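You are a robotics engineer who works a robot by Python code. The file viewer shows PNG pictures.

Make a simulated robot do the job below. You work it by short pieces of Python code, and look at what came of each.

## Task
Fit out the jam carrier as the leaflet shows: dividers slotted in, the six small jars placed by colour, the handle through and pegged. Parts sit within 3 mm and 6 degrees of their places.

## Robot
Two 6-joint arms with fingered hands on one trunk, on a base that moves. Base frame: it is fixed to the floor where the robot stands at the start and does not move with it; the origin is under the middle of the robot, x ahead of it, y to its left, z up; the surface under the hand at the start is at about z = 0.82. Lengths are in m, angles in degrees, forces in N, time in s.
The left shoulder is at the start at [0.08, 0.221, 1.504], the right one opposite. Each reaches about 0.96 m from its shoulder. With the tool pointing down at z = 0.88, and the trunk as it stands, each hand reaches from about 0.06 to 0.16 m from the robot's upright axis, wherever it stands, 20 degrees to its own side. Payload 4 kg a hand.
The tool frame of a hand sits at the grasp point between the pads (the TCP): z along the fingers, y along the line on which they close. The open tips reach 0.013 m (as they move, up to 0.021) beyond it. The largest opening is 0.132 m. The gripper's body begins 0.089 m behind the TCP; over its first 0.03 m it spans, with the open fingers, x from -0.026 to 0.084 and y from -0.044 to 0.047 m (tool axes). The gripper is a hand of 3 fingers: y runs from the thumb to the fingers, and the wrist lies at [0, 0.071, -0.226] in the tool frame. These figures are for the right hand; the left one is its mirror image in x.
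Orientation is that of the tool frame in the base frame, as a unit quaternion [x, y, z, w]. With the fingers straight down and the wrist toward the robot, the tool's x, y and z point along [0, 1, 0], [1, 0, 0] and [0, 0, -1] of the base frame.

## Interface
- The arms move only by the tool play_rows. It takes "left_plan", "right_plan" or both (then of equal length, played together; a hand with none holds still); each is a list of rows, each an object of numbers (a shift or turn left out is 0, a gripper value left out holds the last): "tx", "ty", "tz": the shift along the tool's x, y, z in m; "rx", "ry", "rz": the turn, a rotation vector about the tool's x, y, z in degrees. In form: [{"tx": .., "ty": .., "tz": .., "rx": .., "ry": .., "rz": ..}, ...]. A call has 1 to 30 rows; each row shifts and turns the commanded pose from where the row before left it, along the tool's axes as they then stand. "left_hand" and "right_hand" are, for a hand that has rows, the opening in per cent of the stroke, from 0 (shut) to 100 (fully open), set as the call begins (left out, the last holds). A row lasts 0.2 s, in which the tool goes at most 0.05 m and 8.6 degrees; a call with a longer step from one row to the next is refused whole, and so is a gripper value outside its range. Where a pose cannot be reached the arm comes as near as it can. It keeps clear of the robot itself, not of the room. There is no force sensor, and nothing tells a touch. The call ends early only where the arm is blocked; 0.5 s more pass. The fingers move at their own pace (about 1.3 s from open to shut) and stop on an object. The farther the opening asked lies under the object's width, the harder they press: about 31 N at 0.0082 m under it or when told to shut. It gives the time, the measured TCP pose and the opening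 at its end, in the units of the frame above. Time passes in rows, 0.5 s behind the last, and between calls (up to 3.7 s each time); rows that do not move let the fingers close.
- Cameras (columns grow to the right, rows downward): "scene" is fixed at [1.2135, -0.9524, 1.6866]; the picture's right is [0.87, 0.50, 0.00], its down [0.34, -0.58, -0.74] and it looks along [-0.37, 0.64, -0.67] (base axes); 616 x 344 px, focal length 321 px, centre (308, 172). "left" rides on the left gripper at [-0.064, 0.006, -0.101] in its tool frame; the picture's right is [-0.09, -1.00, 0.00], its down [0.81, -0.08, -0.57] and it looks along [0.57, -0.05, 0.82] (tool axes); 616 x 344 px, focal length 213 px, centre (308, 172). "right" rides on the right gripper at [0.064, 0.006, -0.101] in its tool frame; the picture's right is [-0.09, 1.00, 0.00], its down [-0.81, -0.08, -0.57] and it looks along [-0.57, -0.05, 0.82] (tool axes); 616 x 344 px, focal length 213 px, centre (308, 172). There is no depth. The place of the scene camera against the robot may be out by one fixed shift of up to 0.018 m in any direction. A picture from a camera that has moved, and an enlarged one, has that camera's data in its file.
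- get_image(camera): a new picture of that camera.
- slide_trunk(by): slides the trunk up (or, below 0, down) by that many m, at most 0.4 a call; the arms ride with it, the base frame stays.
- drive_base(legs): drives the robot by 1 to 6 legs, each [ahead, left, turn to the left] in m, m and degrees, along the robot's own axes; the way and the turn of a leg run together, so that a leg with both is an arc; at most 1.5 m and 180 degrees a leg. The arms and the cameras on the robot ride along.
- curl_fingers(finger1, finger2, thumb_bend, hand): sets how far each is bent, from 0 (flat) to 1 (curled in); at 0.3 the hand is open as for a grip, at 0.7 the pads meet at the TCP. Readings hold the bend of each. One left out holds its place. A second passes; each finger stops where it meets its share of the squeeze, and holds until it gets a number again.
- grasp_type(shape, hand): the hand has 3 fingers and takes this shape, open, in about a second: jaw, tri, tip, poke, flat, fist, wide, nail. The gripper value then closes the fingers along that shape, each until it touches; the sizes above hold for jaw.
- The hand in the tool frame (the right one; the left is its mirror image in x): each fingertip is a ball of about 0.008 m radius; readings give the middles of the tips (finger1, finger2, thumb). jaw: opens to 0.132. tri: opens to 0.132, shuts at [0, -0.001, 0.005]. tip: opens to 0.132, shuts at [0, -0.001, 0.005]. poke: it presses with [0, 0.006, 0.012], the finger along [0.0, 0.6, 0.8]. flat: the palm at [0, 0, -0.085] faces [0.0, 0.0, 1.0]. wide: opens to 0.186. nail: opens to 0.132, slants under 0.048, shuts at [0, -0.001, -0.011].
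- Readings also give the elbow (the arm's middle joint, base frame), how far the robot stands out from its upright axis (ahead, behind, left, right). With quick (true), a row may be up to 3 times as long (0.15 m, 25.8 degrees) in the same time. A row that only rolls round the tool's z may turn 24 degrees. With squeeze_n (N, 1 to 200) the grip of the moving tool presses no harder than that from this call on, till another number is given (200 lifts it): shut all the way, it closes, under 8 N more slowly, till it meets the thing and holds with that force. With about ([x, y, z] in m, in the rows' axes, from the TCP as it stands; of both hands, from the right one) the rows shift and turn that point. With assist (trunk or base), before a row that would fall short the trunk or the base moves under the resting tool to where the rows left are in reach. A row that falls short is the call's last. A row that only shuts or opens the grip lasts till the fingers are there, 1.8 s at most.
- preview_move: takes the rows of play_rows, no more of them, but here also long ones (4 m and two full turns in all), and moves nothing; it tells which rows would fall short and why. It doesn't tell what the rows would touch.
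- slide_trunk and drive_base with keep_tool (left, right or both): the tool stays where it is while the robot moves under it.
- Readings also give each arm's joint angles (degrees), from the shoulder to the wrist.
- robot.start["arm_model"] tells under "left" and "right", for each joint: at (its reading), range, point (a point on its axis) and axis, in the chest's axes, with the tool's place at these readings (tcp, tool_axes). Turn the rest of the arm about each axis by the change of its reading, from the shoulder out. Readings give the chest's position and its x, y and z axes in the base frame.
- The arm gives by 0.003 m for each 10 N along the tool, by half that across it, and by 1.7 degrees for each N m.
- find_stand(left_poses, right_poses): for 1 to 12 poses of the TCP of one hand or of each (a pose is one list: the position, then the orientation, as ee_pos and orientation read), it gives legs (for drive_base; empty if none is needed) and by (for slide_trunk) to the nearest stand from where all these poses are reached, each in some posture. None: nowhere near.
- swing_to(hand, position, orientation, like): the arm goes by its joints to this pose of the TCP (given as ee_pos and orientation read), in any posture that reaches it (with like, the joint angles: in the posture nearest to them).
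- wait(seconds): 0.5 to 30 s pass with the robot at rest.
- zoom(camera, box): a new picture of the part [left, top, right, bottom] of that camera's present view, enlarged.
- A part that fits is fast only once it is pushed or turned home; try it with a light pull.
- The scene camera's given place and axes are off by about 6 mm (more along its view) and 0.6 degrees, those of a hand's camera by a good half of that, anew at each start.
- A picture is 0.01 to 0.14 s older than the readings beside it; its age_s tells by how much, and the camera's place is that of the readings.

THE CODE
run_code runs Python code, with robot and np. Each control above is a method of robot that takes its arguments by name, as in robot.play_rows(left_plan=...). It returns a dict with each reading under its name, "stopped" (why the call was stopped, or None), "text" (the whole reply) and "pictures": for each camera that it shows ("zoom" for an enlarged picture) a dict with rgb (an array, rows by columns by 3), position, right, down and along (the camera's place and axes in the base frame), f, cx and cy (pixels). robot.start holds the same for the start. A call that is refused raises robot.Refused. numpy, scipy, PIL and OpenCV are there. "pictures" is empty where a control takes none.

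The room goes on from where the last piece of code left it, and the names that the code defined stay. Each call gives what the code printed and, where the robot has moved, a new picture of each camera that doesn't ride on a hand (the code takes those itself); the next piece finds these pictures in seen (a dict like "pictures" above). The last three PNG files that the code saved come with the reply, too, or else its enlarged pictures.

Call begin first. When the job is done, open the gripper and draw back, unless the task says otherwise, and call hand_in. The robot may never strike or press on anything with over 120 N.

Request:
begin()

```text
The code runs in /workdir/runs/start0.
t: 0.0
left_ee_pos: [0.5281, 0.6824, 1.0825]
left_orientation: [0.707, 0.707, -0.001, -0.001]
left_opening: 0.1322
left_shape: jaw
left_bend: [0.3, 0.3, 0.3]
left_fingertips: [[-0.0113, 0.074, 0.0041], [0.0114, 0.0736, 0.005], [0.0, -0.0745, 0.0039]]
left_joint angles: [41.8, 73.1, 0.0, 2.6, -26.4, -106.0, -42.2]
left_elbow: [0.3572, 0.4657, 1.4334]
right_ee_pos: [0.5287, -0.6822, 1.084]
right_orientation: [0.706, 0.708, 0.0, -0.001]
right_opening: 0.1316
right_shape: jaw
right_bend: [0.3, 0.3, 0.3]
right_fingertips: [[0.0115, 0.0743, 0.0046], [-0.0125, 0.0736, 0.005], [0.0003, -0.0757, 0.0036]]
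right_joint angles: [41.8, 63.5, 0.0, 23.1, -28.3, -115.6, -47.5]
right_elbow: [0.3427, -0.4565, 1.3707]
trunk travel left (down, up): [-0.756, 0.084]
robot x, y, heading: [0.0033, 0.0009, -0.1]
stands out: [0.667, 0.29, 0.737, 0.738]
chest position: [0.0051, -0.0, 1.5035]
chest axes: [[1.0, 0.0, -0.0034], [0.0, 1.0, 0.0], [0.0034, 0.0, 1.0]]
at 0 s; pictures: scene
```

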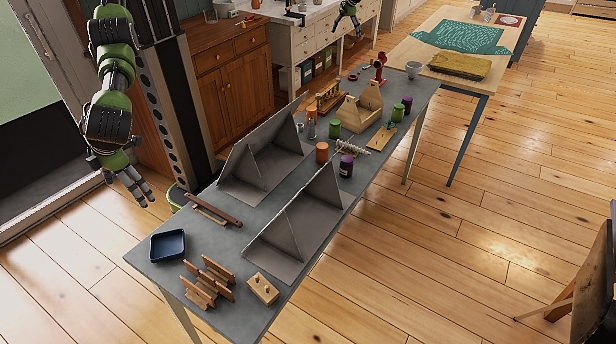

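```python
from PIL import Image
import os
def save(p,name):
    Image.fromarray(np.asarray(p['rgb']).astype(np.uint8)).save(name)
print(robot.start.keys())
print(robot.start['arm_model'])
r=robot.zoom(camera='scene',box=[290,50,450,190]); save(r['pictures']['zoom'],'a.png'); print(r['text'], r['pictures']['zoom']['rgb'].shape)
r=robot.zoom(camera='scene',box=[120,180,320,340]); save(r['pictures']['zoom'],'b.png')
r=robot.zoom(camera='scene',box=[190,80,390,300]); save(r['pictures']['zoom'],'c.png')
```

```text
dict_keys(['stopped', 'text', 't', 'left_ee_pos', 'left_orientation', 'left_opening', 'left_shape', 'left_bend', 'left_fingertips', 'left_joint angles', 'left_elbow', 'right_ee_pos', 'right_orientation', 'right_opening', 'right_shape', 'right_bend', 'right_fingertips', 'right_joint angles', 'right_elbow', 'trunk travel left (down, up)', 'robot x, y, heading', 'stands out', 'chest position', 'chest axes', 'pictures', 'arm_model'])
{'left': {'at': [41.81, 73.14, 0.0, 2.62, -26.38, -105.95, -42.22], 'range': [[-107.0, 107.0], [-66.0, 124.0], [0.0, 0.0], [2.0, 147.0], [-164.0, 164.0], [-115.0, 115.0], [-172.0, 172.0]], 'point': [[0.0745, 0.2208, 0.104], [0.0749, 0.2208, 0.0004], [0.1553, 0.2926, -0.0319], [0.3509, 0.4674, -0.0711], [0.4232, 0.5319, -0.1345], [0.5914, 0.6821, -0.1911], [0.5467, 0.6821, -0.245]], 'axis': [[-0.0034, 0.0, 1.0], [0.6666, -0.7454, 0.0022], [0.0, 0.0, 0.0], [0.6666, -0.7454, 0.0022], [-0.7233, -0.6462, 0.2435], [0.5172, -0.7406, -0.4289], [0.6386, 0.0004, 0.7695]], 'slides': [False, False, False, False, False, False, False], 'tcp': [0.5219, 0.6821, -0.4171], 'tool_axes': [[-0.0002, 1.0, -0.0003], [1.0, 0.0002, 0.0054], [0.0054, -0.0003, -1.0]]}, 'right': {'at': [41.81, 63.47, 0.0, 23.12, -28.27, -115.57, -47.53], 'range': [[-107.0, 107.0], [-66.0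, 124.0], [0.0, 0.0], [2.0, 147.0], [-164.0, 164.0], [-115.0, 115.0], [-172.0, 172.0]], 'point': [[0.0745, -0.2209, 0.104], [0.0749, -0.2209, 0.0004], [0.1501, -0.288, -0.0496], [0.3381, -0.4558, -0.1323], [0.418, -0.5271, -0.1764], [0.5911, -0.6819, -0.1897], [0.5464, -0.6819, -0.2435]], 'axis': [[0.0034, 0.0, -1.0], [-0.6666, -0.7454, -0.0023], [0.0, 0.0, 0.0], [-0.6666, -0.7454, -0.0023], [0.7443, -0.6654, -0.057], [-0.5677, -0.6753, 0.4708], [-0.6386, 0.0004, -0.7696]], 'slides': [False, False, False, False, False, False, False], 'tcp': [0.5216, -0.6818, -0.4156], 'tool_axes': [[0.0002, 1.0, 0.0003], [1.0, -0.0002, 0.0055], [0.0055, 0.0003, -1.0]]}}
2.46 times; it has an f, cx and cy of its own (344, 616, 3)
at 0 s; pictures: a.png, b.png, c.png
```

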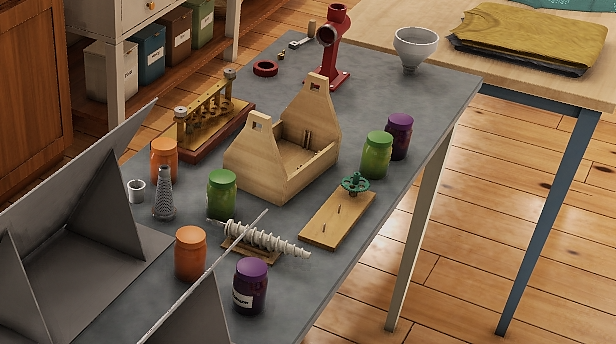

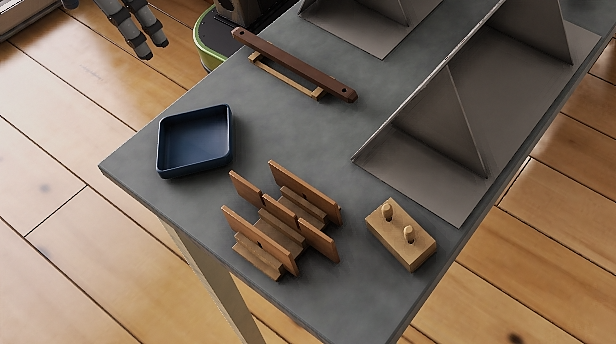

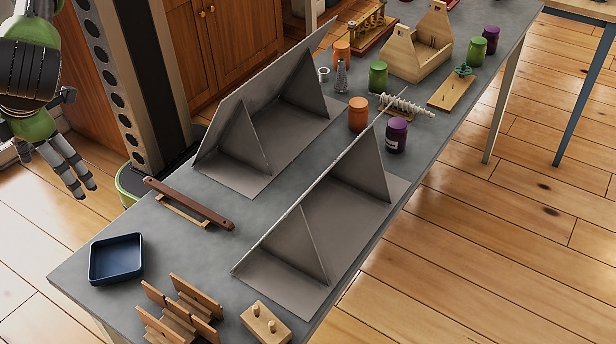

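```python
for c in ['left','right']:
    r=robot.get_image(camera=c); p=r['pictures'][c]; save(p,c+'.png'); print({k:v for k,v in p.items() if k!='rgb'})
print({k:v for k,v in robot.start['pictures']['scene'].items() if k!='rgb'})
```

```text
{'position': array([0.535 , 0.6186, 1.1832]), 'right': array([-0.9958, -0.0924,  0.0018]), 'down': array([-0.0746,  0.815 ,  0.5745]), 'along': array([-0.0546,  0.572 , -0.8185]), 'f': 213.2, 'cx': 308.0, 'cy': 172.0, 'age_s': 0.031}
{'position': array([ 0.5349, -0.6176,  1.1855]), 'right': array([ 9.958e-01, -9.240e-02,  1.000e-04]), 'down': array([-0.0756, -0.8153,  0.5741]), 'along': array([-0.0529, -0.5716, -0.8188]), 'f': 213.2, 'cx': 308.0, 'cy': 172.0, 'age_s': 0.035}
{'position': array([ 1.2135, -0.9524,  1.6866]), 'right': array([0.866 , 0.5001, 0.    ]), 'down': array([ 0.3352, -0.5805, -0.742 ]), 'along': array([-0.3711,  0.6426, -0.6704]), 'f': 320.8, 'cx': 308.0, 'cy': 172.0, 'age_s': 0.07}
at 0 s; pictures: left.png, right.png
```

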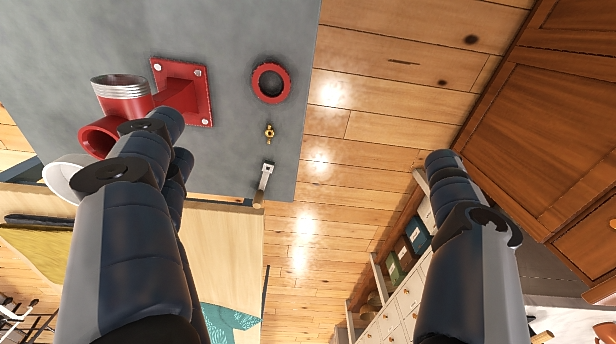

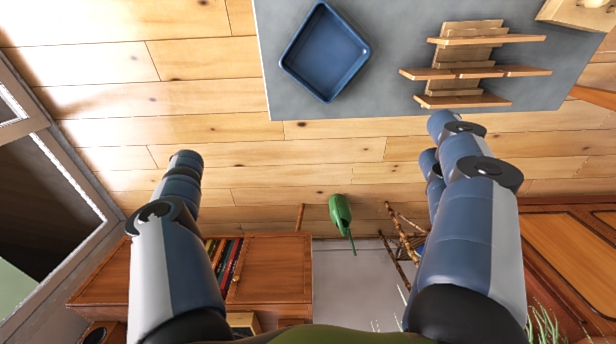

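```python
import cv2, json
from scipy.spatial.transform import Rotation as Rot
np.set_printoptions(precision=4,suppress=True,linewidth=150)
def ray(p,u,v):
    d=np.array(p['along'])+np.array(p['right'])*(u-p['cx'])/p['f']+np.array(p['down'])*(v-p['cy'])/p['f']
    return np.array(p['position']),d/np.linalg.norm(d)
def bp(p,u,v,z=0.82):
    o,d=ray(p,u,v); return o+d*(z-o[2])/d[2]
def proj(p,X):
    X=np.asarray(X,float)-np.array(p['position'])
    z=X@np.array(p['along'])
    return np.stack([p['cx']+p['f']*(X@np.array(p['right']))/z,p['cy']+p['f']*(X@np.array(p['down']))/z],-1)
def tri(obs):
    A=np.zeros((3,3));b=np.zeros(3)
    for p,u,v in obs:
        o,d=ray(p,u,v);M=np.eye(3)-np.outer(d,d);A+=M;b+=M@o
    X=np.linalg.solve(A,b)
    return X,[np.round(proj(p,X)-[u,v],1).tolist() for p,u,v in obs]
S0=robot.start['pictures']['scene']
for n,(u,v) in dict(c1=(123,257),c2=(441,82),c3=(383,57),dish=(168,252),rack=(208,295),pegs=(263,295),handle=(213,218),e1a=(242,256),e1b=(290,286),e1c=(357,198),e2a=(217,187),e2b=(254,207),e2c=(316,147),carrier=(359,120),or1=(322,162),pu1=(346,175),gr1=(335,137),or2=(312,123),gr2=(397,120),pu2=(406,113)).items():
    print(n,bp(S0,u,v))
```

```text
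c1 [ 0.4322 -0.7521  0.82  ]
c2 [1.0146 0.9464 0.82  ]
c3 [0.5946 1.1211 0.82  ]
dish [ 0.5394 -0.6692  0.82  ]
rack [ 0.7484 -0.7127  0.82  ]
pegs [ 0.8831 -0.6349  0.82  ]
handle [ 0.567  -0.4936  0.82  ]
e1a [ 0.751  -0.5638  0.82  ]
e1b [ 0.9346 -0.5736  0.82  ]
e1c [ 0.9624 -0.1553  0.82  ]
e2a [ 0.4747 -0.3703  0.82  ]
e2b [ 0.6595 -0.3814  0.82  ]
e2c [0.6821 0.0383 0.82  ]
carrier [0.7602 0.3333 0.82  ]
or1 [ 0.7533 -0.0386  0.82  ]
pu1 [ 0.874  -0.0614  0.82  ]
gr1 [0.7213 0.1473 0.82  ]
or2 [0.5733 0.1949 0.82  ]
gr2 [0.9218 0.4267 0.82  ]
pu2 [0.9405 0.5118 0.82  ]
at 0 s; pictures: none, as the robot has not moved
```

```python
lib = r'''
import numpy as np, cv2, pickle
from PIL import Image
from scipy.spatial.transform import Rotation as Rot
from scipy.optimize import least_squares
AM=robot.start['arm_model']
ST=dict(robot.start)
def upd(r):
    for k,v in r.items():
        if k not in('pictures','text'): ST[k]=v
    return r
def fk_chest(h,q,pts=False):
    m=AM[h]; R=np.eye(3); t=np.zeros(3); P=[]
    for i in range(7):
        p=np.array(m['point'][i]); P.append(R@p+t)
        a=np.array(m['axis'][i])
        if np.linalg.norm(a)<.5: continue
        Ri=Rot.from_rotvec(a/np.linalg.norm(a)*np.radians(q[i]-m['at'][i])).as_matrix()
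        t=t+R@(p-Ri@p); R=R@Ri
    T=np.array(m['tool_axes']).T
    if pts: return R@np.array(m['tcp'])+t,R@T,np.array(P)
    return R@np.array(m['tcp'])+t,R@T
def chest(): return np.array(ST['chest position']),np.array(ST['chest axes']).T
def fk(h,q,ch=None):
    c,C=ch or chest(); p,R,P=fk_chest(h,q,True); return c+C@p,C@R,c+P@C.T
IDX=[0,1,3,4,5,6]
def ik1(h,p,R,q0,ch=None):
    c,C=ch or chest(); pc=C.T@(np.array(p)-c); Rc=C.T@R
    rg=np.array(AM[h]['range'])[IDX]
    def f(x):
        q=np.zeros(7);q[IDX]=x; a,B=fk_chest(h,q)
        return np.r_[(a-pc)*1000,Rot.from_matrix(Rc.T@B).as_rotvec()*200]
    x0=np.clip(np.array(q0,float)[IDX],rg[:,0]+.01,rg[:,1]-.01)
    s=least_squares(f,x0,bounds=(rg[:,0],rg[:,1]),max_nfev=60)
    q=np.zeros(7);q[IDX]=s.x
    return q,np.linalg.norm(s.fun)
def ikall(h,p,R,ch=None,n=14):
    out=[]; rng=np.random.default_rng(0); rg=np.array(AM[h]['range'])
    for i in range(n):
        q0=np.array(ST[h+'_joint angles']) if i==0 else np.array([rng.uniform(-30,40),40,0,70,rng.uniform(-150,150),rng.uniform(-100,100),rng.uniform(-150,150)])
        q,e=ik1(h,p,R,q0,ch)
        if e<1 and not any(np.abs(q-o).max()<2 for o in out): out.append(q)
    return out
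def margin(h,q):
    rg=np.array(AM[h]['range'])[IDX]; x=np.array(q)[IDX]; return np.minimum(x-rg[:,0],rg[:,1]-x).min()
def pose(h): return np.array(ST[h+'_ee_pos']),Rot.from_quat(ST[h+'_orientation']).as_matrix()
def quat(R): return Rot.from_matrix(R).as_quat().tolist()
def Rax(a,d):
    a={'x':[1,0,0],'y':[0,1,0],'z':[0,0,1]}[a] if isinstance(a,str) else a
    a=np.array(a,float); return Rot.from_rotvec(a/np.linalg.norm(a)*np.radians(d)).as_matrix()
RD=np.array([[0,1,0],[1,0,0],[0,0,-1.]]).T
def down(yaw=0): return Rax('z',yaw)@RD
def frame(z,y=None,x=None):
    z=np.array(z,float); z/=np.linalg.norm(z)
    if y is not None:
        y=np.array(y,float); y=y-z*(y@z); y/=np.linalg.norm(y); x=np.cross(y,z)
    else:
        x=np.array(x,float); x=x-z*(x@z); x/=np.linalg.norm(x); y=np.cross(z,x)
    return np.array([x,y,z]).T
'''
open('/workdir/lib1.py','w').write(lib)
exec(lib)
for h in ['left','right']:
    print(fk(h,ST[h+'_joint angles'])[:2],pose(h))
for yaw in range(-180,180,30):
    print(yaw,[np.round(q).tolist() for q in ikall('right',[0.55,-0.45,1.15],down(yaw))])
```

```text
(array([0.5252, 0.6817, 1.0841]), array([[-0.0006,  1.    ,  0.0003],
       [ 1.    ,  0.0006, -0.001 ],
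       [-0.001 ,  0.0003, -1.    ]])) (array([0.5281, 0.6824, 1.0825]), array([[ 0.    ,  1.    , -0.0028],
       [ 1.    ,  0.    ,  0.    ],
       [ 0.    , -0.0028, -1.    ]]))
(array([ 0.5253, -0.6819,  1.0864]), array([[ 0.0006,  1.    ,  0.0015],
       [ 1.    , -0.0006, -0.0002],
       [-0.0002,  0.0015, -1.    ]])) (array([ 0.5287, -0.6822,  1.084 ]), array([[-0.0028,  1.    , -0.0014],
       [ 1.    ,  0.0028,  0.0014],
       [ 0.0014, -0.0014, -1.    ]]))
-180 [[30.0, 23.0, 0.0, 109.0, -161.0, 96.0, -22.0], [30.0, 23.0, 0.0, 109.0, 19.0, -96.0, 158.0]]
-150 [[33.0, 26.0, 0.0, 104.0, -144.0, 106.0, -45.0], [33.0, 26.0, 0.0, 104.0, 36.0, -106.0, 135.0]]
-120 []
-90 []
-60 []
-30 []
0 []
30 []
60 []
90 [[19.0, 28.0, 0.0, 102.0, -40.0, -109.0, -129.0], [19.0, 28.0, 0.0, 102.0, 140.0, 109.0, 51.0]]
120 [[21.0, 24.0, 0.0, 108.0, -24.0, -98.0, -152.0], [21.0, 24.0, 0.0, 108.0, 156.0, 98.0, 28.0]]
150 []
at 0 s; pictures: none, as the robot has not moved
```

```python
lib2 = r'''
CAMO={'right':np.array([0.064,0.006,-0.101]),'left':np.array([-0.064,0.006,-0.101])}
def mkrows(p0,R0,way,step=0.04,rot=7):
    rows=[];poses=[]
    for p1,R1 in way:
        p1=np.array(p1,float); rv=Rot.from_matrix(R0.T@R1).as_rotvec()
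        n=max(1,int(np.ceil(max(np.linalg.norm(p1-p0)/step,np.degrees(np.linalg.norm(rv))/rot)-1e-9)))
        Rc=R0
        for i in range(n):
            d=Rc.T@((p1-p0)/n); r=np.degrees(rv)/n
            rows.append(dict(tx=float(d[0]),ty=float(d[1]),tz=float(d[2]),rx=float(r[0]),ry=float(r[1]),rz=float(r[2])))
            Rc=Rc@Rot.from_rotvec(rv/n).as_matrix(); poses.append((p0+(p1-p0)*(i+1)/n,Rc))
        p0,R0=p1,R1
    return rows,poses
def chk(h,poses,q=None,ch=None,v=True):
    q=np.array(ST[h+'_joint angles']) if q is None else np.array(q); mm=999;me=0;mj=0
    for p,R in poses:
        q1,e=ik1(h,p,R,q,ch); mj=max(mj,np.abs(q1-q).max()); q=q1; mm=min(mm,margin(h,q)); me=max(me,e)
    if v: print('chk',h,'err %.1f margin %.1f jump %.0f'%(me,mm,mj),np.round(q))
    return me,mm,q
def show(h=None):
    for k in ([h] if h else ['left','right']):
        p,R=pose(k); print(k,'p',p,'z',R[:,2].round(3),'y',R[:,1].round(3),'open',ST[k+'_opening'],'q',np.round(ST[k+'_joint angles']))
def play(h,rows,**kw):
    r=None
    for i in range(0,len(rows),30):
        r=upd(robot.play_rows(**{h+'_plan':rows[i:i+30]},**kw))
        if r['stopped']: print('STOPPED',r['stopped']); break
    return r
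def path(h,way,step=0.04,rot=7,grip=None,force=False,v=True,**kw):
    p0,R0=pose(h); rows,poses=mkrows(p0,R0,way,step,rot)
    me,mm,q=chk(h,poses,v=False)
    if me>2 and not force: raise RuntimeError('path not reachable err %.1f q %s'%(me,np.round(q)))
    if grip is not None: kw[h+'_hand']=grip
    r=play(h,rows,**kw)
    p,R=pose(h)
    if v: print(h,'at',p,'err mm',((p-np.array(way[-1][0]))*1000).round(1),'deg',np.degrees(Rot.from_matrix(R@way[-1][1].T).as_rotvec()).round(1),'open',ST[h+'_opening'],'q',np.round(ST[h+'_joint angles']),'t',ST['t'])
    return r
def move(h,p=None,R=None,**kw):
    p0,R0=pose(h); return path(h,[(p0 if p is None else np.array(p,float),R0 if R is None else R)],**kw)
def shift(h,d,**kw):
    p0,R0=pose(h); return path(h,[(p0+np.array(d),R0)],**kw)
def grip(h,pct,n=1,**kw):
    r=upd(robot.play_rows(**{h+'_plan':[dict(tx=0)]*n,h+'_hand':pct},**kw)); print(h,'open',ST[h+'_opening'],'bend',ST[h+'_bend'],'tips',ST[h+'_fingertips'],r['stopped']); return r
def swing(h,p,R,like=None):
    kw={} if like is None else dict(like=[float(x) for x in like])
    r=upd(robot.swing_to(hand=h,position=[float(x) for x in p],orientation=quat(R),**kw)); print(r['stopped']); show(h); return r
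def shape(h,s): return upd(robot.grasp_type(shape=s,hand=h))
PIC={}
def shot(c,name,box=None,flip=False,sv=True,scale=1):
    p=(robot.get_image(camera=c)['pictures'][c] if box is None else robot.zoom(camera=c,box=[int(b) for b in box])['pictures']['zoom'])
    p=dict(p); p['tool']=pose(c) if c!='scene' else None; p['cam']=c
    PIC[name]=p
    if sv:
        a=np.asarray(p['rgb']).astype(np.uint8)
        if flip: a=a[::-1,::-1]
        if scale!=1: a=cv2.resize(np.ascontiguousarray(a),None,fx=scale,fy=scale,interpolation=cv2.INTER_CUBIC)
        Image.fromarray(a).save(name+'.png')
    return p
def campose(h,c,target,up):
    # tool pose for camera at c looking at target; 'up' = wanted direction of the picture's top
    a=np.array(target,float)-np.array(c,float); a/=np.linalg.norm(a)
    d=-np.array(up,float); d=d-a*(d@a); d/=np.linalg.norm(d); W=np.array([np.cross(d,a),d,a]).T
    p0=robot.start; R=W@CAMR[h].T
    return np.array(c)-R@CAMO[h],R
'''
open('/workdir/lib2.py','w').write(lib2)
exec(lib2)
CAMR={}
for h in ['left','right']:
    p=robot.get_image(camera=h)['pictures'][h]; t,R=pose(h)
    W=np.array([p['right'],p['down'],p['along']]).T
    M=R.T@W; U,_,Vt=np.linalg.svd(M); CAMR[h]=U@Vt; print(h,R.T@(p['position']-t),'\n',CAMR[h].T)
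for nm,(c,t) in dict(a=([0.27,-0.17,1.2],[0.52,-0.17,0.95]),b=([0.55,-0.42,1.25],[0.8,-0.36,0.95])).items():
  for up in ([0,0,1],[0,0,-1]):
    p,R=campose('right',c,t,up); print(nm,up,p,R[:,2],[np.round(q).tolist() for q in ikall('right',p,R)])
for (u,v,x) in [(234,145,0.56),(310,90,0.58),(285,209,0.84),(338,152,0.85)]:
    o,d=ray(S0,u,v); print(o+d*(x-o[0])/d[0])
```

```text
left [-0.0638  0.0066 -0.1007] 
 [[-0.0924 -0.9957  0.001 ]
 [ 0.8151 -0.0762 -0.5743]
 [ 0.572  -0.0523  0.8186]]
right [ 0.0647  0.0062 -0.1014] 
 [[-0.0951  0.9955 -0.0016]
 [-0.8143 -0.0788 -0.5751]
 [-0.5726 -0.0534  0.8181]]
a [0, 0, 1] [ 0.3585 -0.17    1.1193] [ 0.9851  0.0016 -0.1718] [[19.0, -52.0, 0.0, 135.0, 81.0, -59.0, 1.0]]
a [0, 0, -1] [ 0.3507 -0.17    1.1115] [ 0.1718 -0.0016 -0.9851] []
b [0, 0, 1] [ 0.6297 -0.4008  1.1628] [ 0.9419  0.2277 -0.2469] [[40.0, 14.0, 0.0, 95.0, -102.0, 99.0, -157.0], [40.0, 14.0, 0.0, 95.0, 78.0, -99.0, 23.0]]
b [0, 0, -1] [ 0.6216 -0.4029  1.1556] [ 0.0934  0.0207 -0.9954] [[14.0, 30.0, 0.0, 98.0, -31.0, -98.0, -133.0], [14.0, 30.0, 0.0, 98.0, 149.0, 98.0, 47.0]]
[ 0.56   -0.324   1.0234]
[0.58   0.1621 1.0119]
[ 0.84   -0.4414  0.9709]
[ 0.85   -0.1044  0.9571]
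at 0 s; pictures: none, as the robot has not moved
```

```python
r=upd(robot.slide_trunk(by=0.07)); print(r['text'])
p,R=campose('right',[0.55,-0.40,1.30],[0.80,-0.36,0.95],[0,0,-1])
sol=ikall('right',p,R); print(p,np.round(sol))
q=[s for s in sol if s[5]<0][0]
q0=np.array(ST['right_joint angles'])
for s in np.linspace(0,1,6): print(fk('right',q0+(q-q0)*s)[0])
swing('right',p,R,q)
shape('right','wide')
shot('right','v1',flip=True,scale=2)
```

```text
t: 1.5
left_ee_pos: [0.529, 0.6821, 1.1526]
left_orientation: [0.707, 0.707, -0.002, -0.001]
left_opening: 0.1322
left_shape: jaw
left_bend: [0.3, 0.3, 0.3]
left_fingertips: [[-0.0113, 0.074, 0.0041], [0.0114, 0.0736, 0.005], [0.0, -0.0745, 0.0039]]
left_joint angles: [41.8, 73.3, 0.0, 2.4, -26.4, -106.1, -42.2]
left_elbow: [0.3539, 0.4679, 1.501]
right_ee_pos: [0.5295, -0.6819, 1.154]
right_orientation: [0.706, 0.708, 0.0, -0.001]
right_opening: 0.1316
right_shape: jaw
right_bend: [0.3, 0.3, 0.3]
right_fingertips: [[0.0115, 0.0743, 0.0046], [-0.0125, 0.0736, 0.005], [0.0003, -0.0757, 0.0036]]
right_joint angles: [41.8, 63.7, 0.0, 22.8, -28.3, -115.6, -47.5]
right_elbow: [0.3446, -0.4539, 1.4422]
trunk travel left (down, up): [-0.826, 0.014]
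robot x, y, heading: [0.0033, 0.0009, -0.1]
stands out: [0.668, 0.29, 0.737, 0.738]
chest position: [0.0058, -0.0, 1.5718]
chest axes: [[1.0, 0.0, -0.0035], [0.0, 1.0, -0.0001], [0.0035, 0.0001, 1.0]]
[ 0.6148 -0.3897  1.1999] [[  11.   30.    0.   94.  -36. -101. -130.]
 [  11.   30.    0.   94.  144.  101.   50.]]
[ 0.5259 -0.6819  1.1555]
[ 0.5852 -0.6284  1.1536]
[ 0.6227 -0.5658  1.158 ]
[ 0.6385 -0.5012  1.1672]
[ 0.6346 -0.441   1.1809]
[ 0.6148 -0.3897  1.1999]
None
right p [ 0.6153 -0.3892  1.1991] z [ 0.016 -0.002 -1.   ] y [-0.246  0.969 -0.006] open 0.1316 q [  11.   29.    0.   95.  -36. -101. -130.]
at 6 s; pictures: scene, v1.png
```

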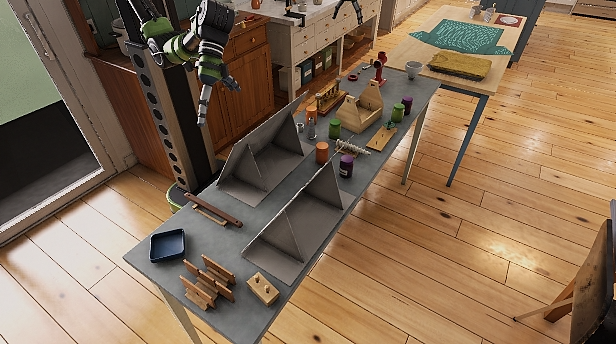

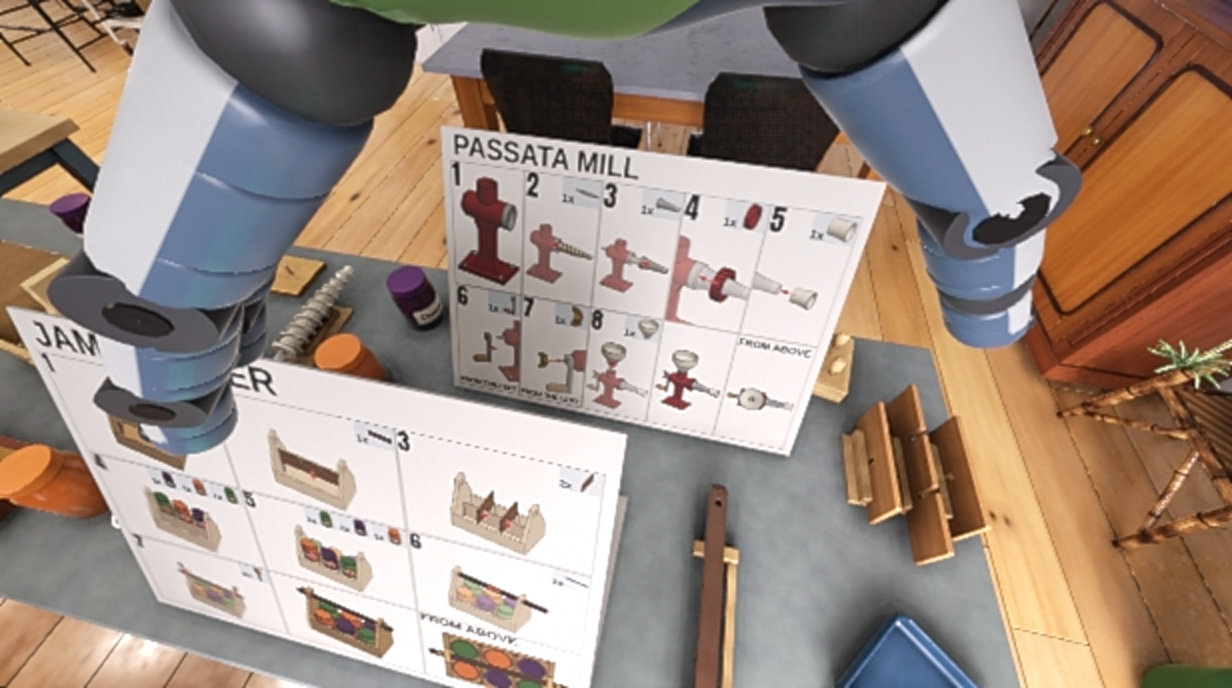

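```python
for c in ([0.30,-0.17,1.17],[0.33,-0.17,1.2],[0.36,-0.2,1.22],[0.3,-0.25,1.15]):
  for up in ([0,0,1],[0,0,-1]):
    p,R=campose('right',c,[0.53,-0.15,0.93],up); print(c,up,p,R[:,2],[np.round(q).tolist() for q in ikall('right',p,R)])
```

```text
[0.3, -0.17, 1.17] [0, 0, 1] [ 0.3865 -0.1624  1.0876] [ 0.9778  0.0867 -0.1909] [[19.0, -41.0, 0.0, 116.0, 84.0, -63.0, -9.0], [19.0, -41.0, 0.0, 116.0, -95.0, 63.0, 171.0]]
[0.3, -0.17, 1.17] [0, 0, -1] [ 0.3787 -0.1632  1.08  ] [ 0.1522  0.0116 -0.9883] [[-26.0, -13.0, 0.0, 127.0, -45.0, -111.0, -89.0], [-26.0, -13.0, 0.0, 127.0, 135.0, 111.0, 91.0]]
[0.33, -0.17, 1.2] [0, 0, 1] [ 0.4054 -0.1624  1.1074] [ 0.9449  0.0961 -0.3128] [[16.0, -39.0, 0.0, 123.0, -106.0, 63.0, -170.0], [16.0, -39.0, 0.0, 123.0, 74.0, -63.0, 10.0]]
[0.33, -0.17, 1.2] [0, 0, -1] [ 0.3967 -0.1634  1.1008] [ 0.0272  0.0011 -0.9996] []
[0.36, -0.2, 1.22] [0, 0, 1] [ 0.4243 -0.181   1.1208] [ 0.8796  0.2604 -0.3982] [[27.0, -30.0, 0.0, 124.0, 69.0, -89.0, 17.0], [27.0, -30.0, 0.0, 124.0, -111.0, 89.0, -163.0]]
[0.36, -0.2, 1.22] [0, 0, -1] [ 0.4153 -0.1838  1.1151] [-0.0611 -0.0197 -0.9979] [[-18.0, -1.0, 0.0, 123.0, -44.0, -114.0, -116.0], [-18.0, -1.0, 0.0, 123.0, 136.0, 114.0, 64.0]]
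[0.3, -0.25, 1.15] [0, 0, 1] [ 0.3858 -0.2127  1.0753] [ 0.9111  0.3979 -0.1071] [[48.0, -26.0, 0.0, 103.0, 76.0, -110.0, -17.0], [48.0, -26.0, 0.0, 103.0, -104.0, 110.0, 163.0]]
[0.3, -0.25, 1.15] [0, 0, -1] [ 0.3791 -0.2156  1.067 ] [ 0.2168  0.0925 -0.9718] [[-12.0, -24.0, 0.0, 132.0, -36.0, -83.0, -106.0], [-12.0, -24.0, 0.0, 132.0, 144.0, 83.0, 74.0]]
at 6 s; pictures: none, as the robot has not moved
```

```python
p,R=campose('right',[0.30,-0.17,1.17],[0.53,-0.15,0.93],[0,0,-1])
q=[s for s in ikall('right',p,R) if s[5]<0][0]
q0=np.array(ST['right_joint angles'])
for s in np.linspace(0,1,6): print(fk('right',q0+(q-q0)*s)[0])
pm,Rm,_=fk('right',q0+(q-q0)*0.5)
path('right',[([0.45,-0.30,1.17],Rot.from_rotvec([0,-0.2,0]).as_matrix()@pose('right')[1]),(p,R)])
shot('right','v2',flip=True,scale=2)
```

```text
[ 0.6097 -0.3893  1.2009]
[ 0.5807 -0.3158  1.1603]
[ 0.539  -0.2548  1.1275]
[ 0.4885 -0.2085  1.1029]
[ 0.4337 -0.178   1.087 ]
[ 0.3787 -0.1632  1.08  ]
right at [ 0.3752 -0.1649  1.0805] err mm [-3.5 -1.7  0.5] deg [-0.2  0.   0. ] open 0.1845 q [ -26.  -14.    0.  128.  -45. -111.  -89.] t 8.2
at 8 s; pictures: scene, v2.png
```

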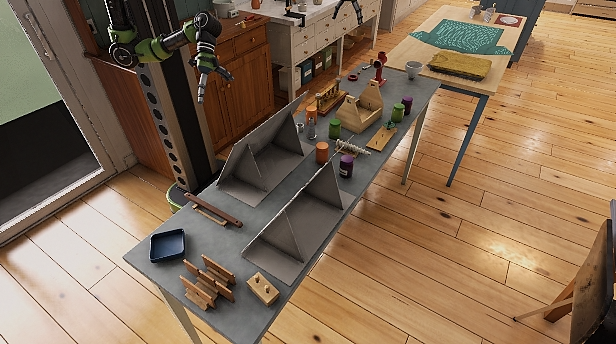

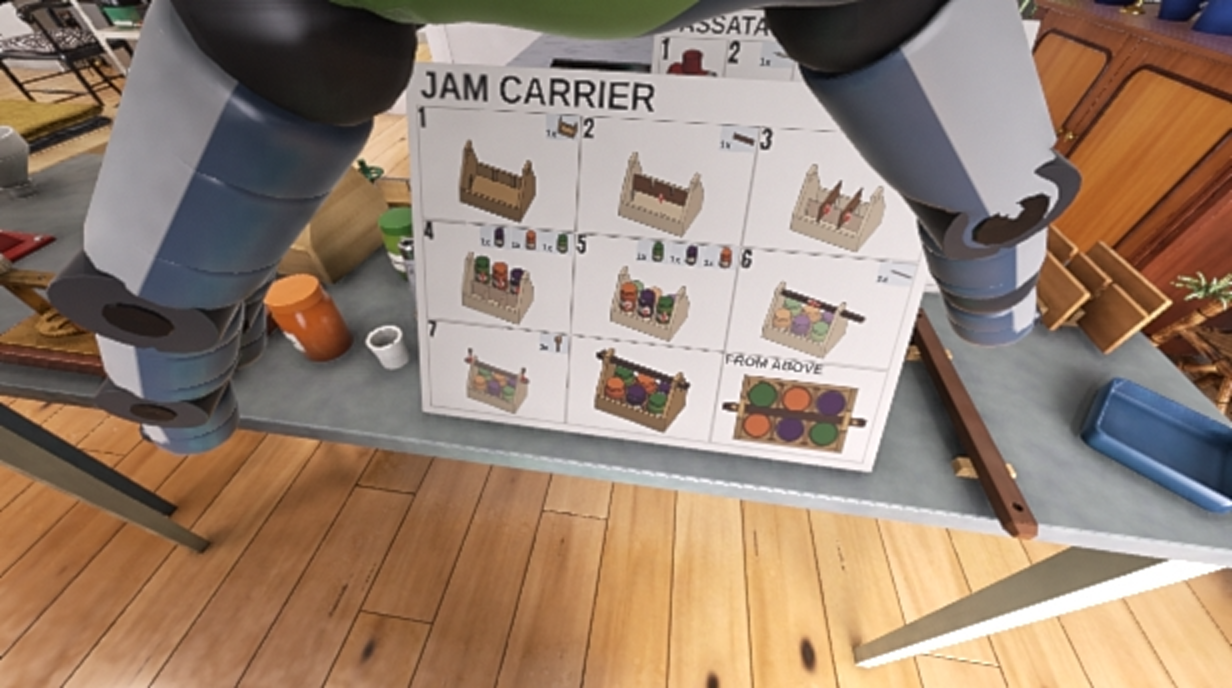

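```python
def zf(c,name,box,s=2,scale=2):  # box given in flipped picture enlarged s times
    l,t,r,b=[x/s for x in box]
    return shot(c,name,[616-r,344-b,616-l,344-t],flip=True,scale=scale)
zf('right','z1',[410,100,750,240]); zf('right','z2',[410,215,750,350]); zf('right','z3',[700,115,940,250])
```

```text
at 8 s; pictures: z1.png, z2.png, z3.png
```

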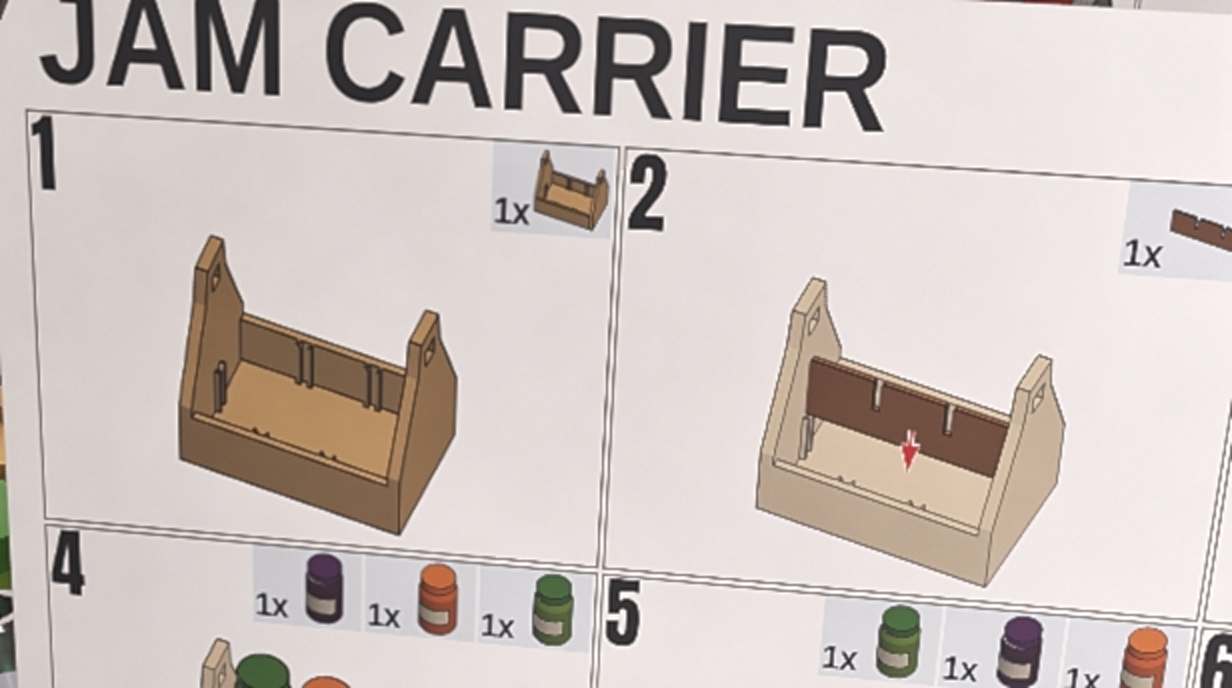

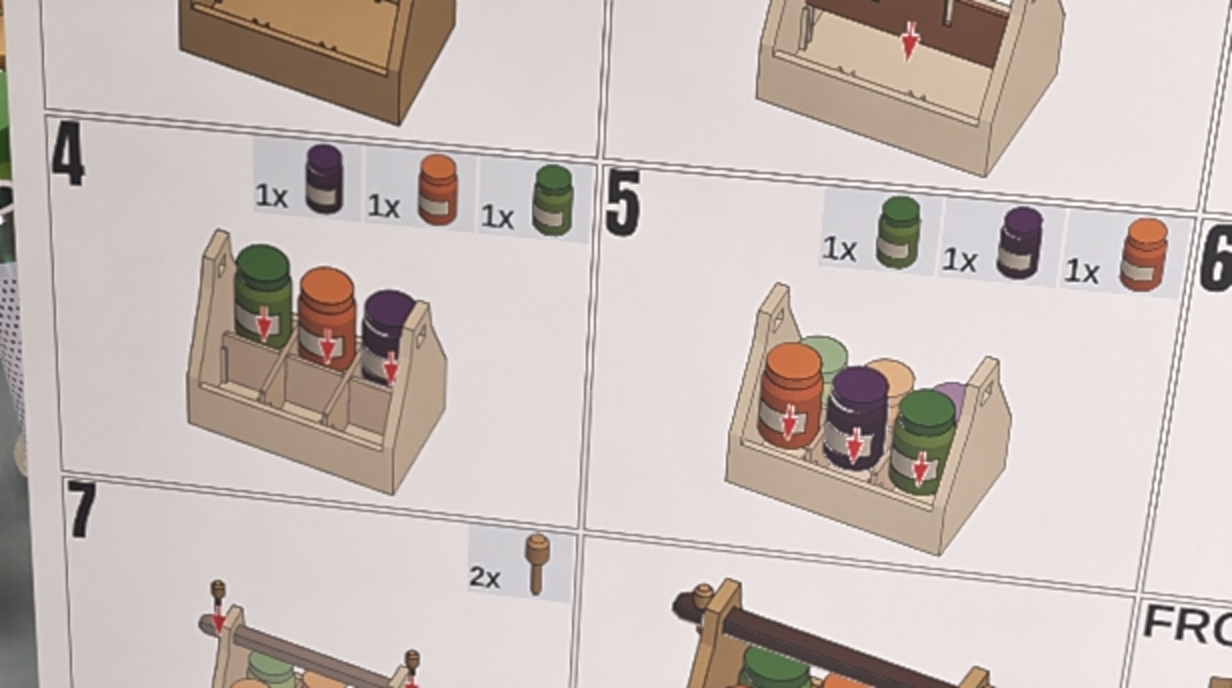

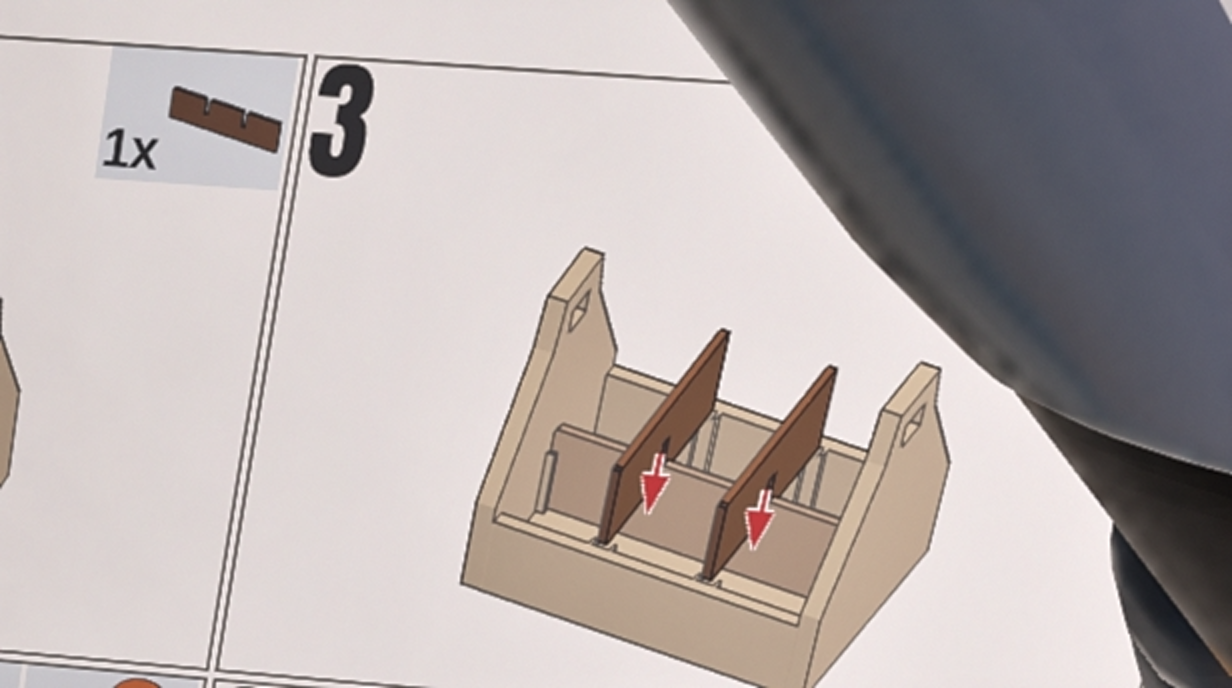

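```python
zf('right','z4',[710,245,930,370]); zf('right','z5',[415,315,720,450]); zf('right','z6',[690,345,910,470])
```

```text
at 8 s; pictures: z4.png, z5.png, z6.png
```

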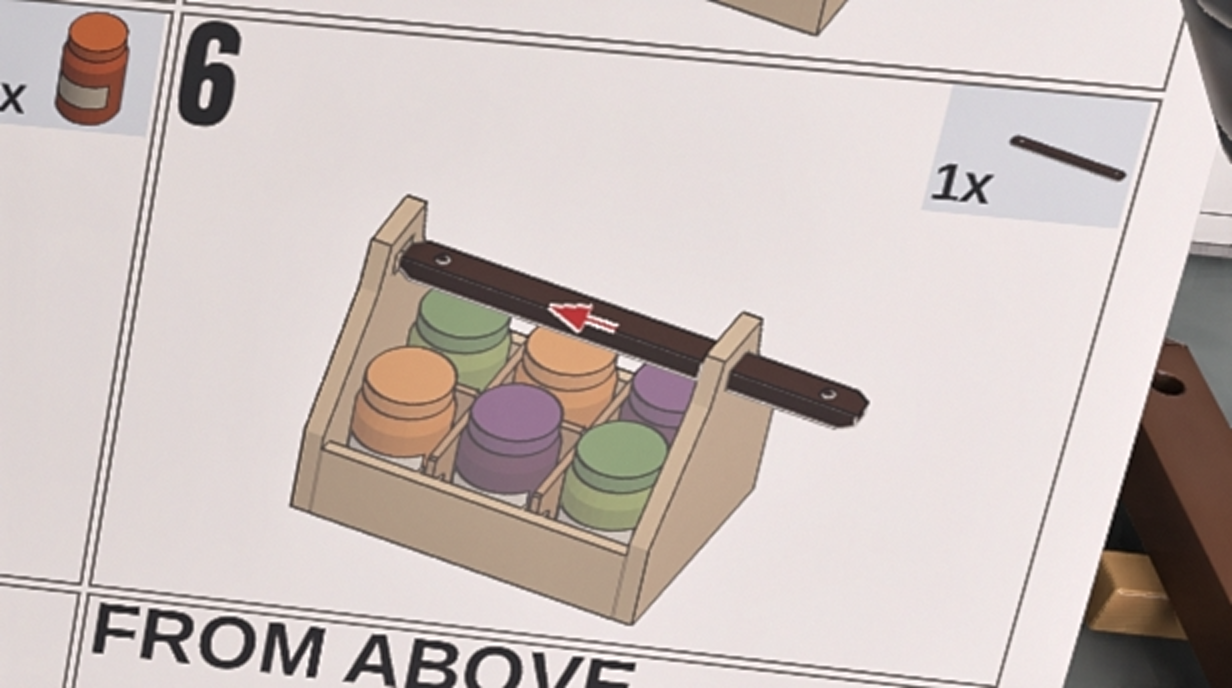

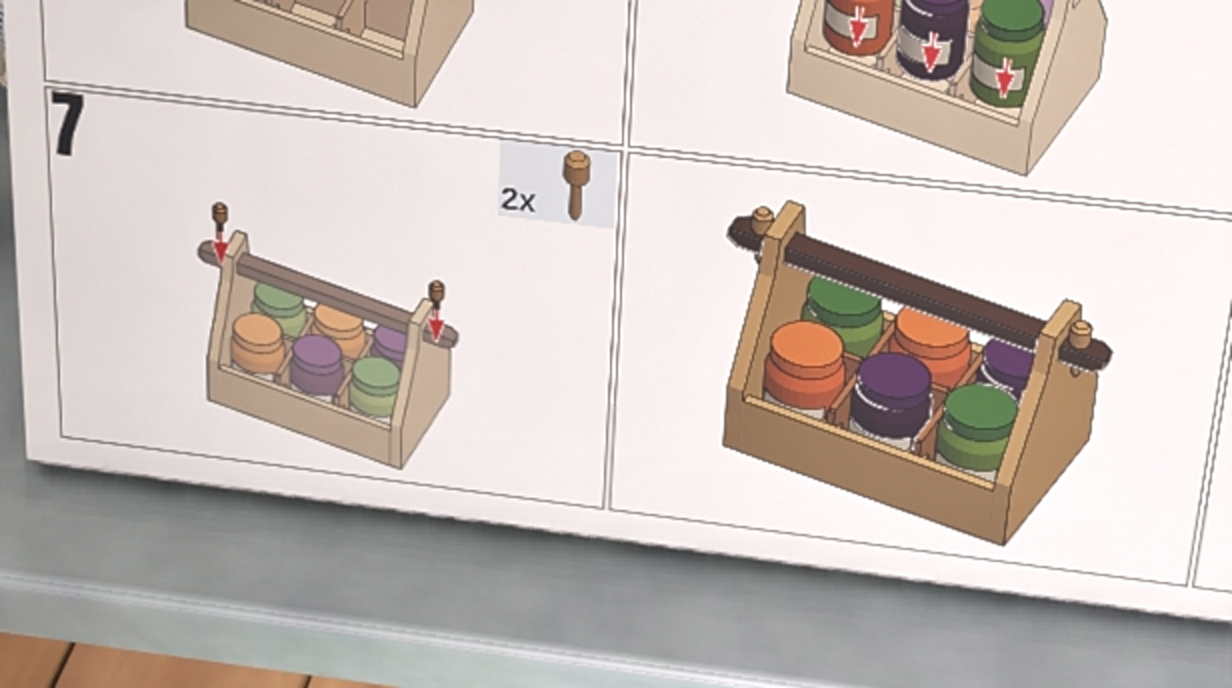

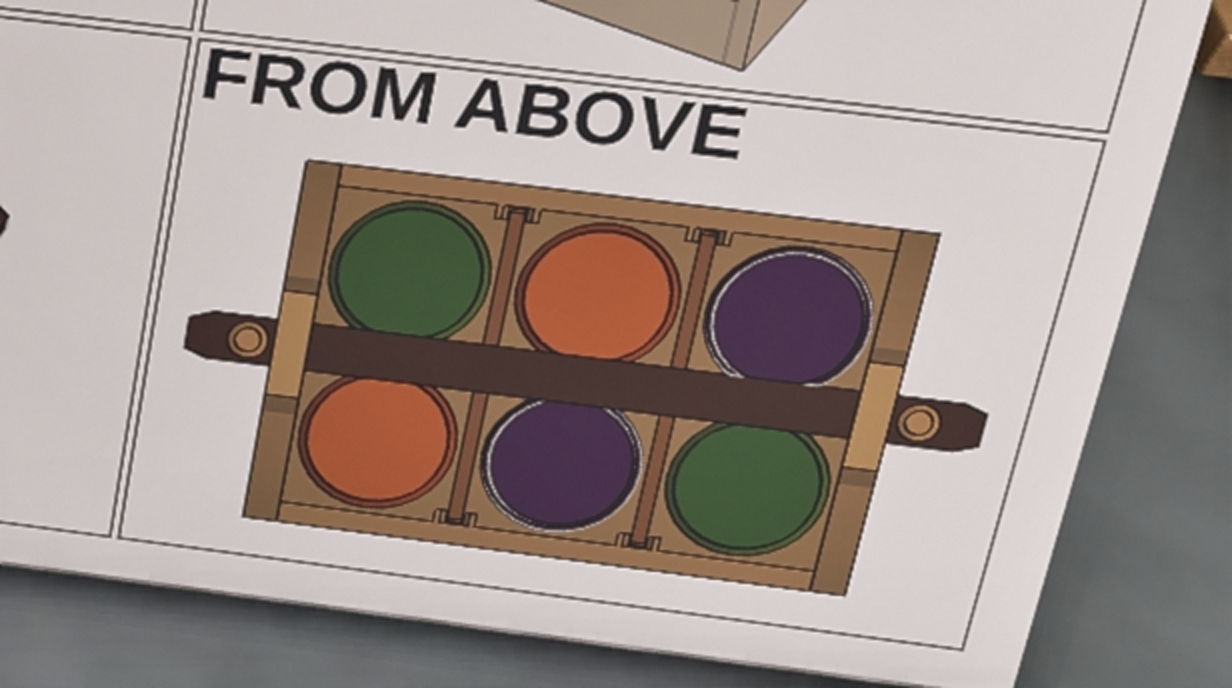

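```python
def goto(h,p,R,neg=True):
    sol=ikall(h,p,R); q0=np.array(ST[h+'_joint angles'])
    sol.sort(key=lambda s:np.abs(s-q0).sum()); q=sol[0]
    print('to',np.round(q),'via',[fk(h,q0+(q-q0)*s)[0].round(3).tolist() for s in (.25,.5,.75)])
    return swing(h,p,R,q)
p,R=campose('left',[0.56,0.36,1.27],[0.76,0.33,0.85],[0,0,-1]); print(p,R[:,2],ikall('left',p,R))
p,R=campose('left',[0.52,0.36,1.27],[0.78,0.33,0.9],[0,0,-1]); print(p,R[:,2],ikall('left',p,R))
goto('left',p,R); shape('left','wide')
shot('left','v3',flip=True,scale=2)
```

```text
[0.6065 0.3532 1.1599] [-0.1604  0.0251 -0.9867] [array([   5.7603,   31.0664,    0.    ,   84.3701,  -41.171 , -104.0852, -127.5466]), array([  5.7509,  31.0778,   0.    ,  84.3545, 138.8319, 104.0864,  52.4586])]
[0.5843 0.3527 1.1692] [ 0.0039  0.0006 -1.    ] [array([   6.9473,   23.6999,    0.    ,   98.5546,  -38.8049, -103.3246, -124.5256]), array([  6.9368,  23.7107,   0.    ,  98.5434, 141.1958, 103.3287,  55.4775])]
to [   7.   24.    0.   99.  -39. -103. -125.] via [[0.608, 0.614, 1.138], [0.645, 0.523, 1.135], [0.635, 0.43, 1.145]]
None
left p [0.5829 0.3533 1.1691] z [ 0.002  0.002 -1.   ] y [-0.209 -0.978 -0.002] open 0.1322 q [   7.   23.    0.  100.  -38. -103. -125.]
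at 13 s; pictures: scene, v3.png
```

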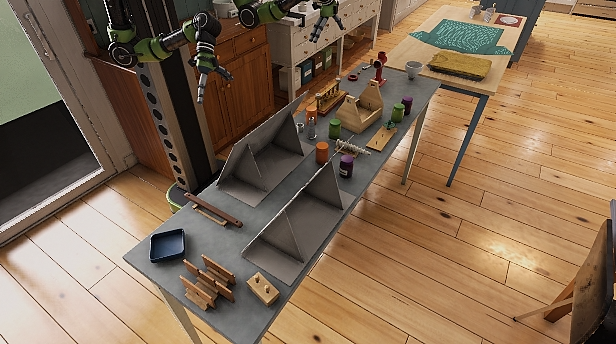

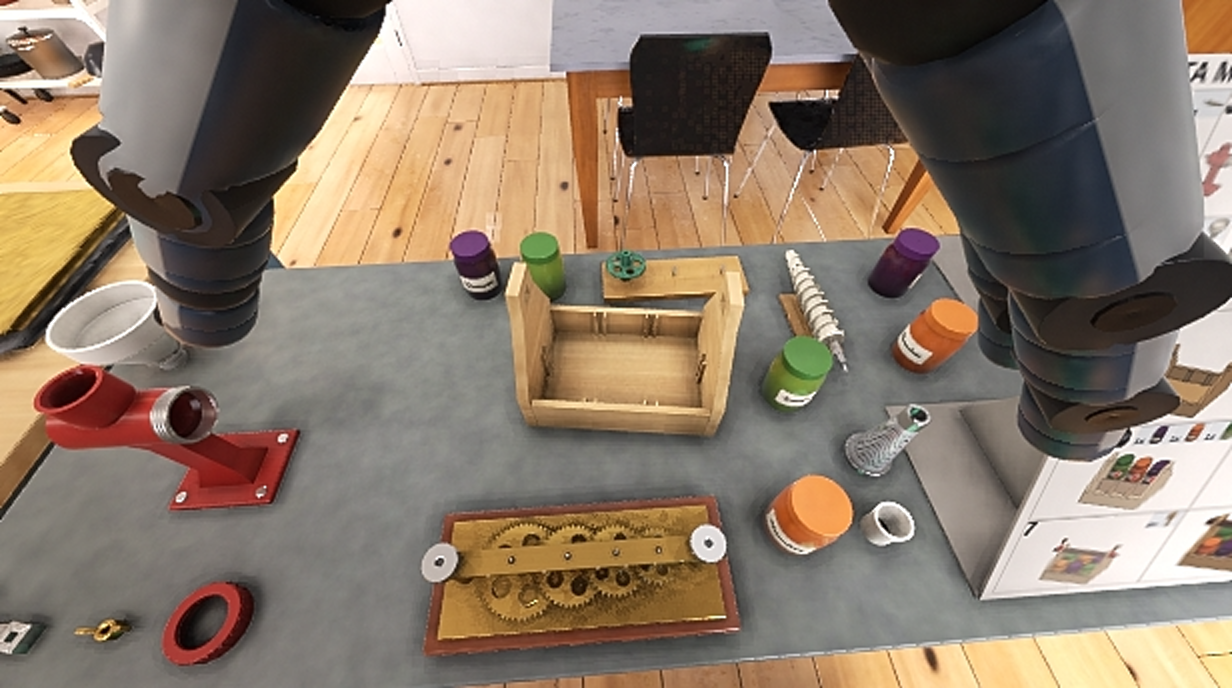

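```python
zf('left','z7',[460,245,800,450]); zf('left','z8',[740,215,1020,420]); zf('left','z9',[420,210,620,320])
```

```text
at 13 s; pictures: z7.png, z8.png, z9.png
```

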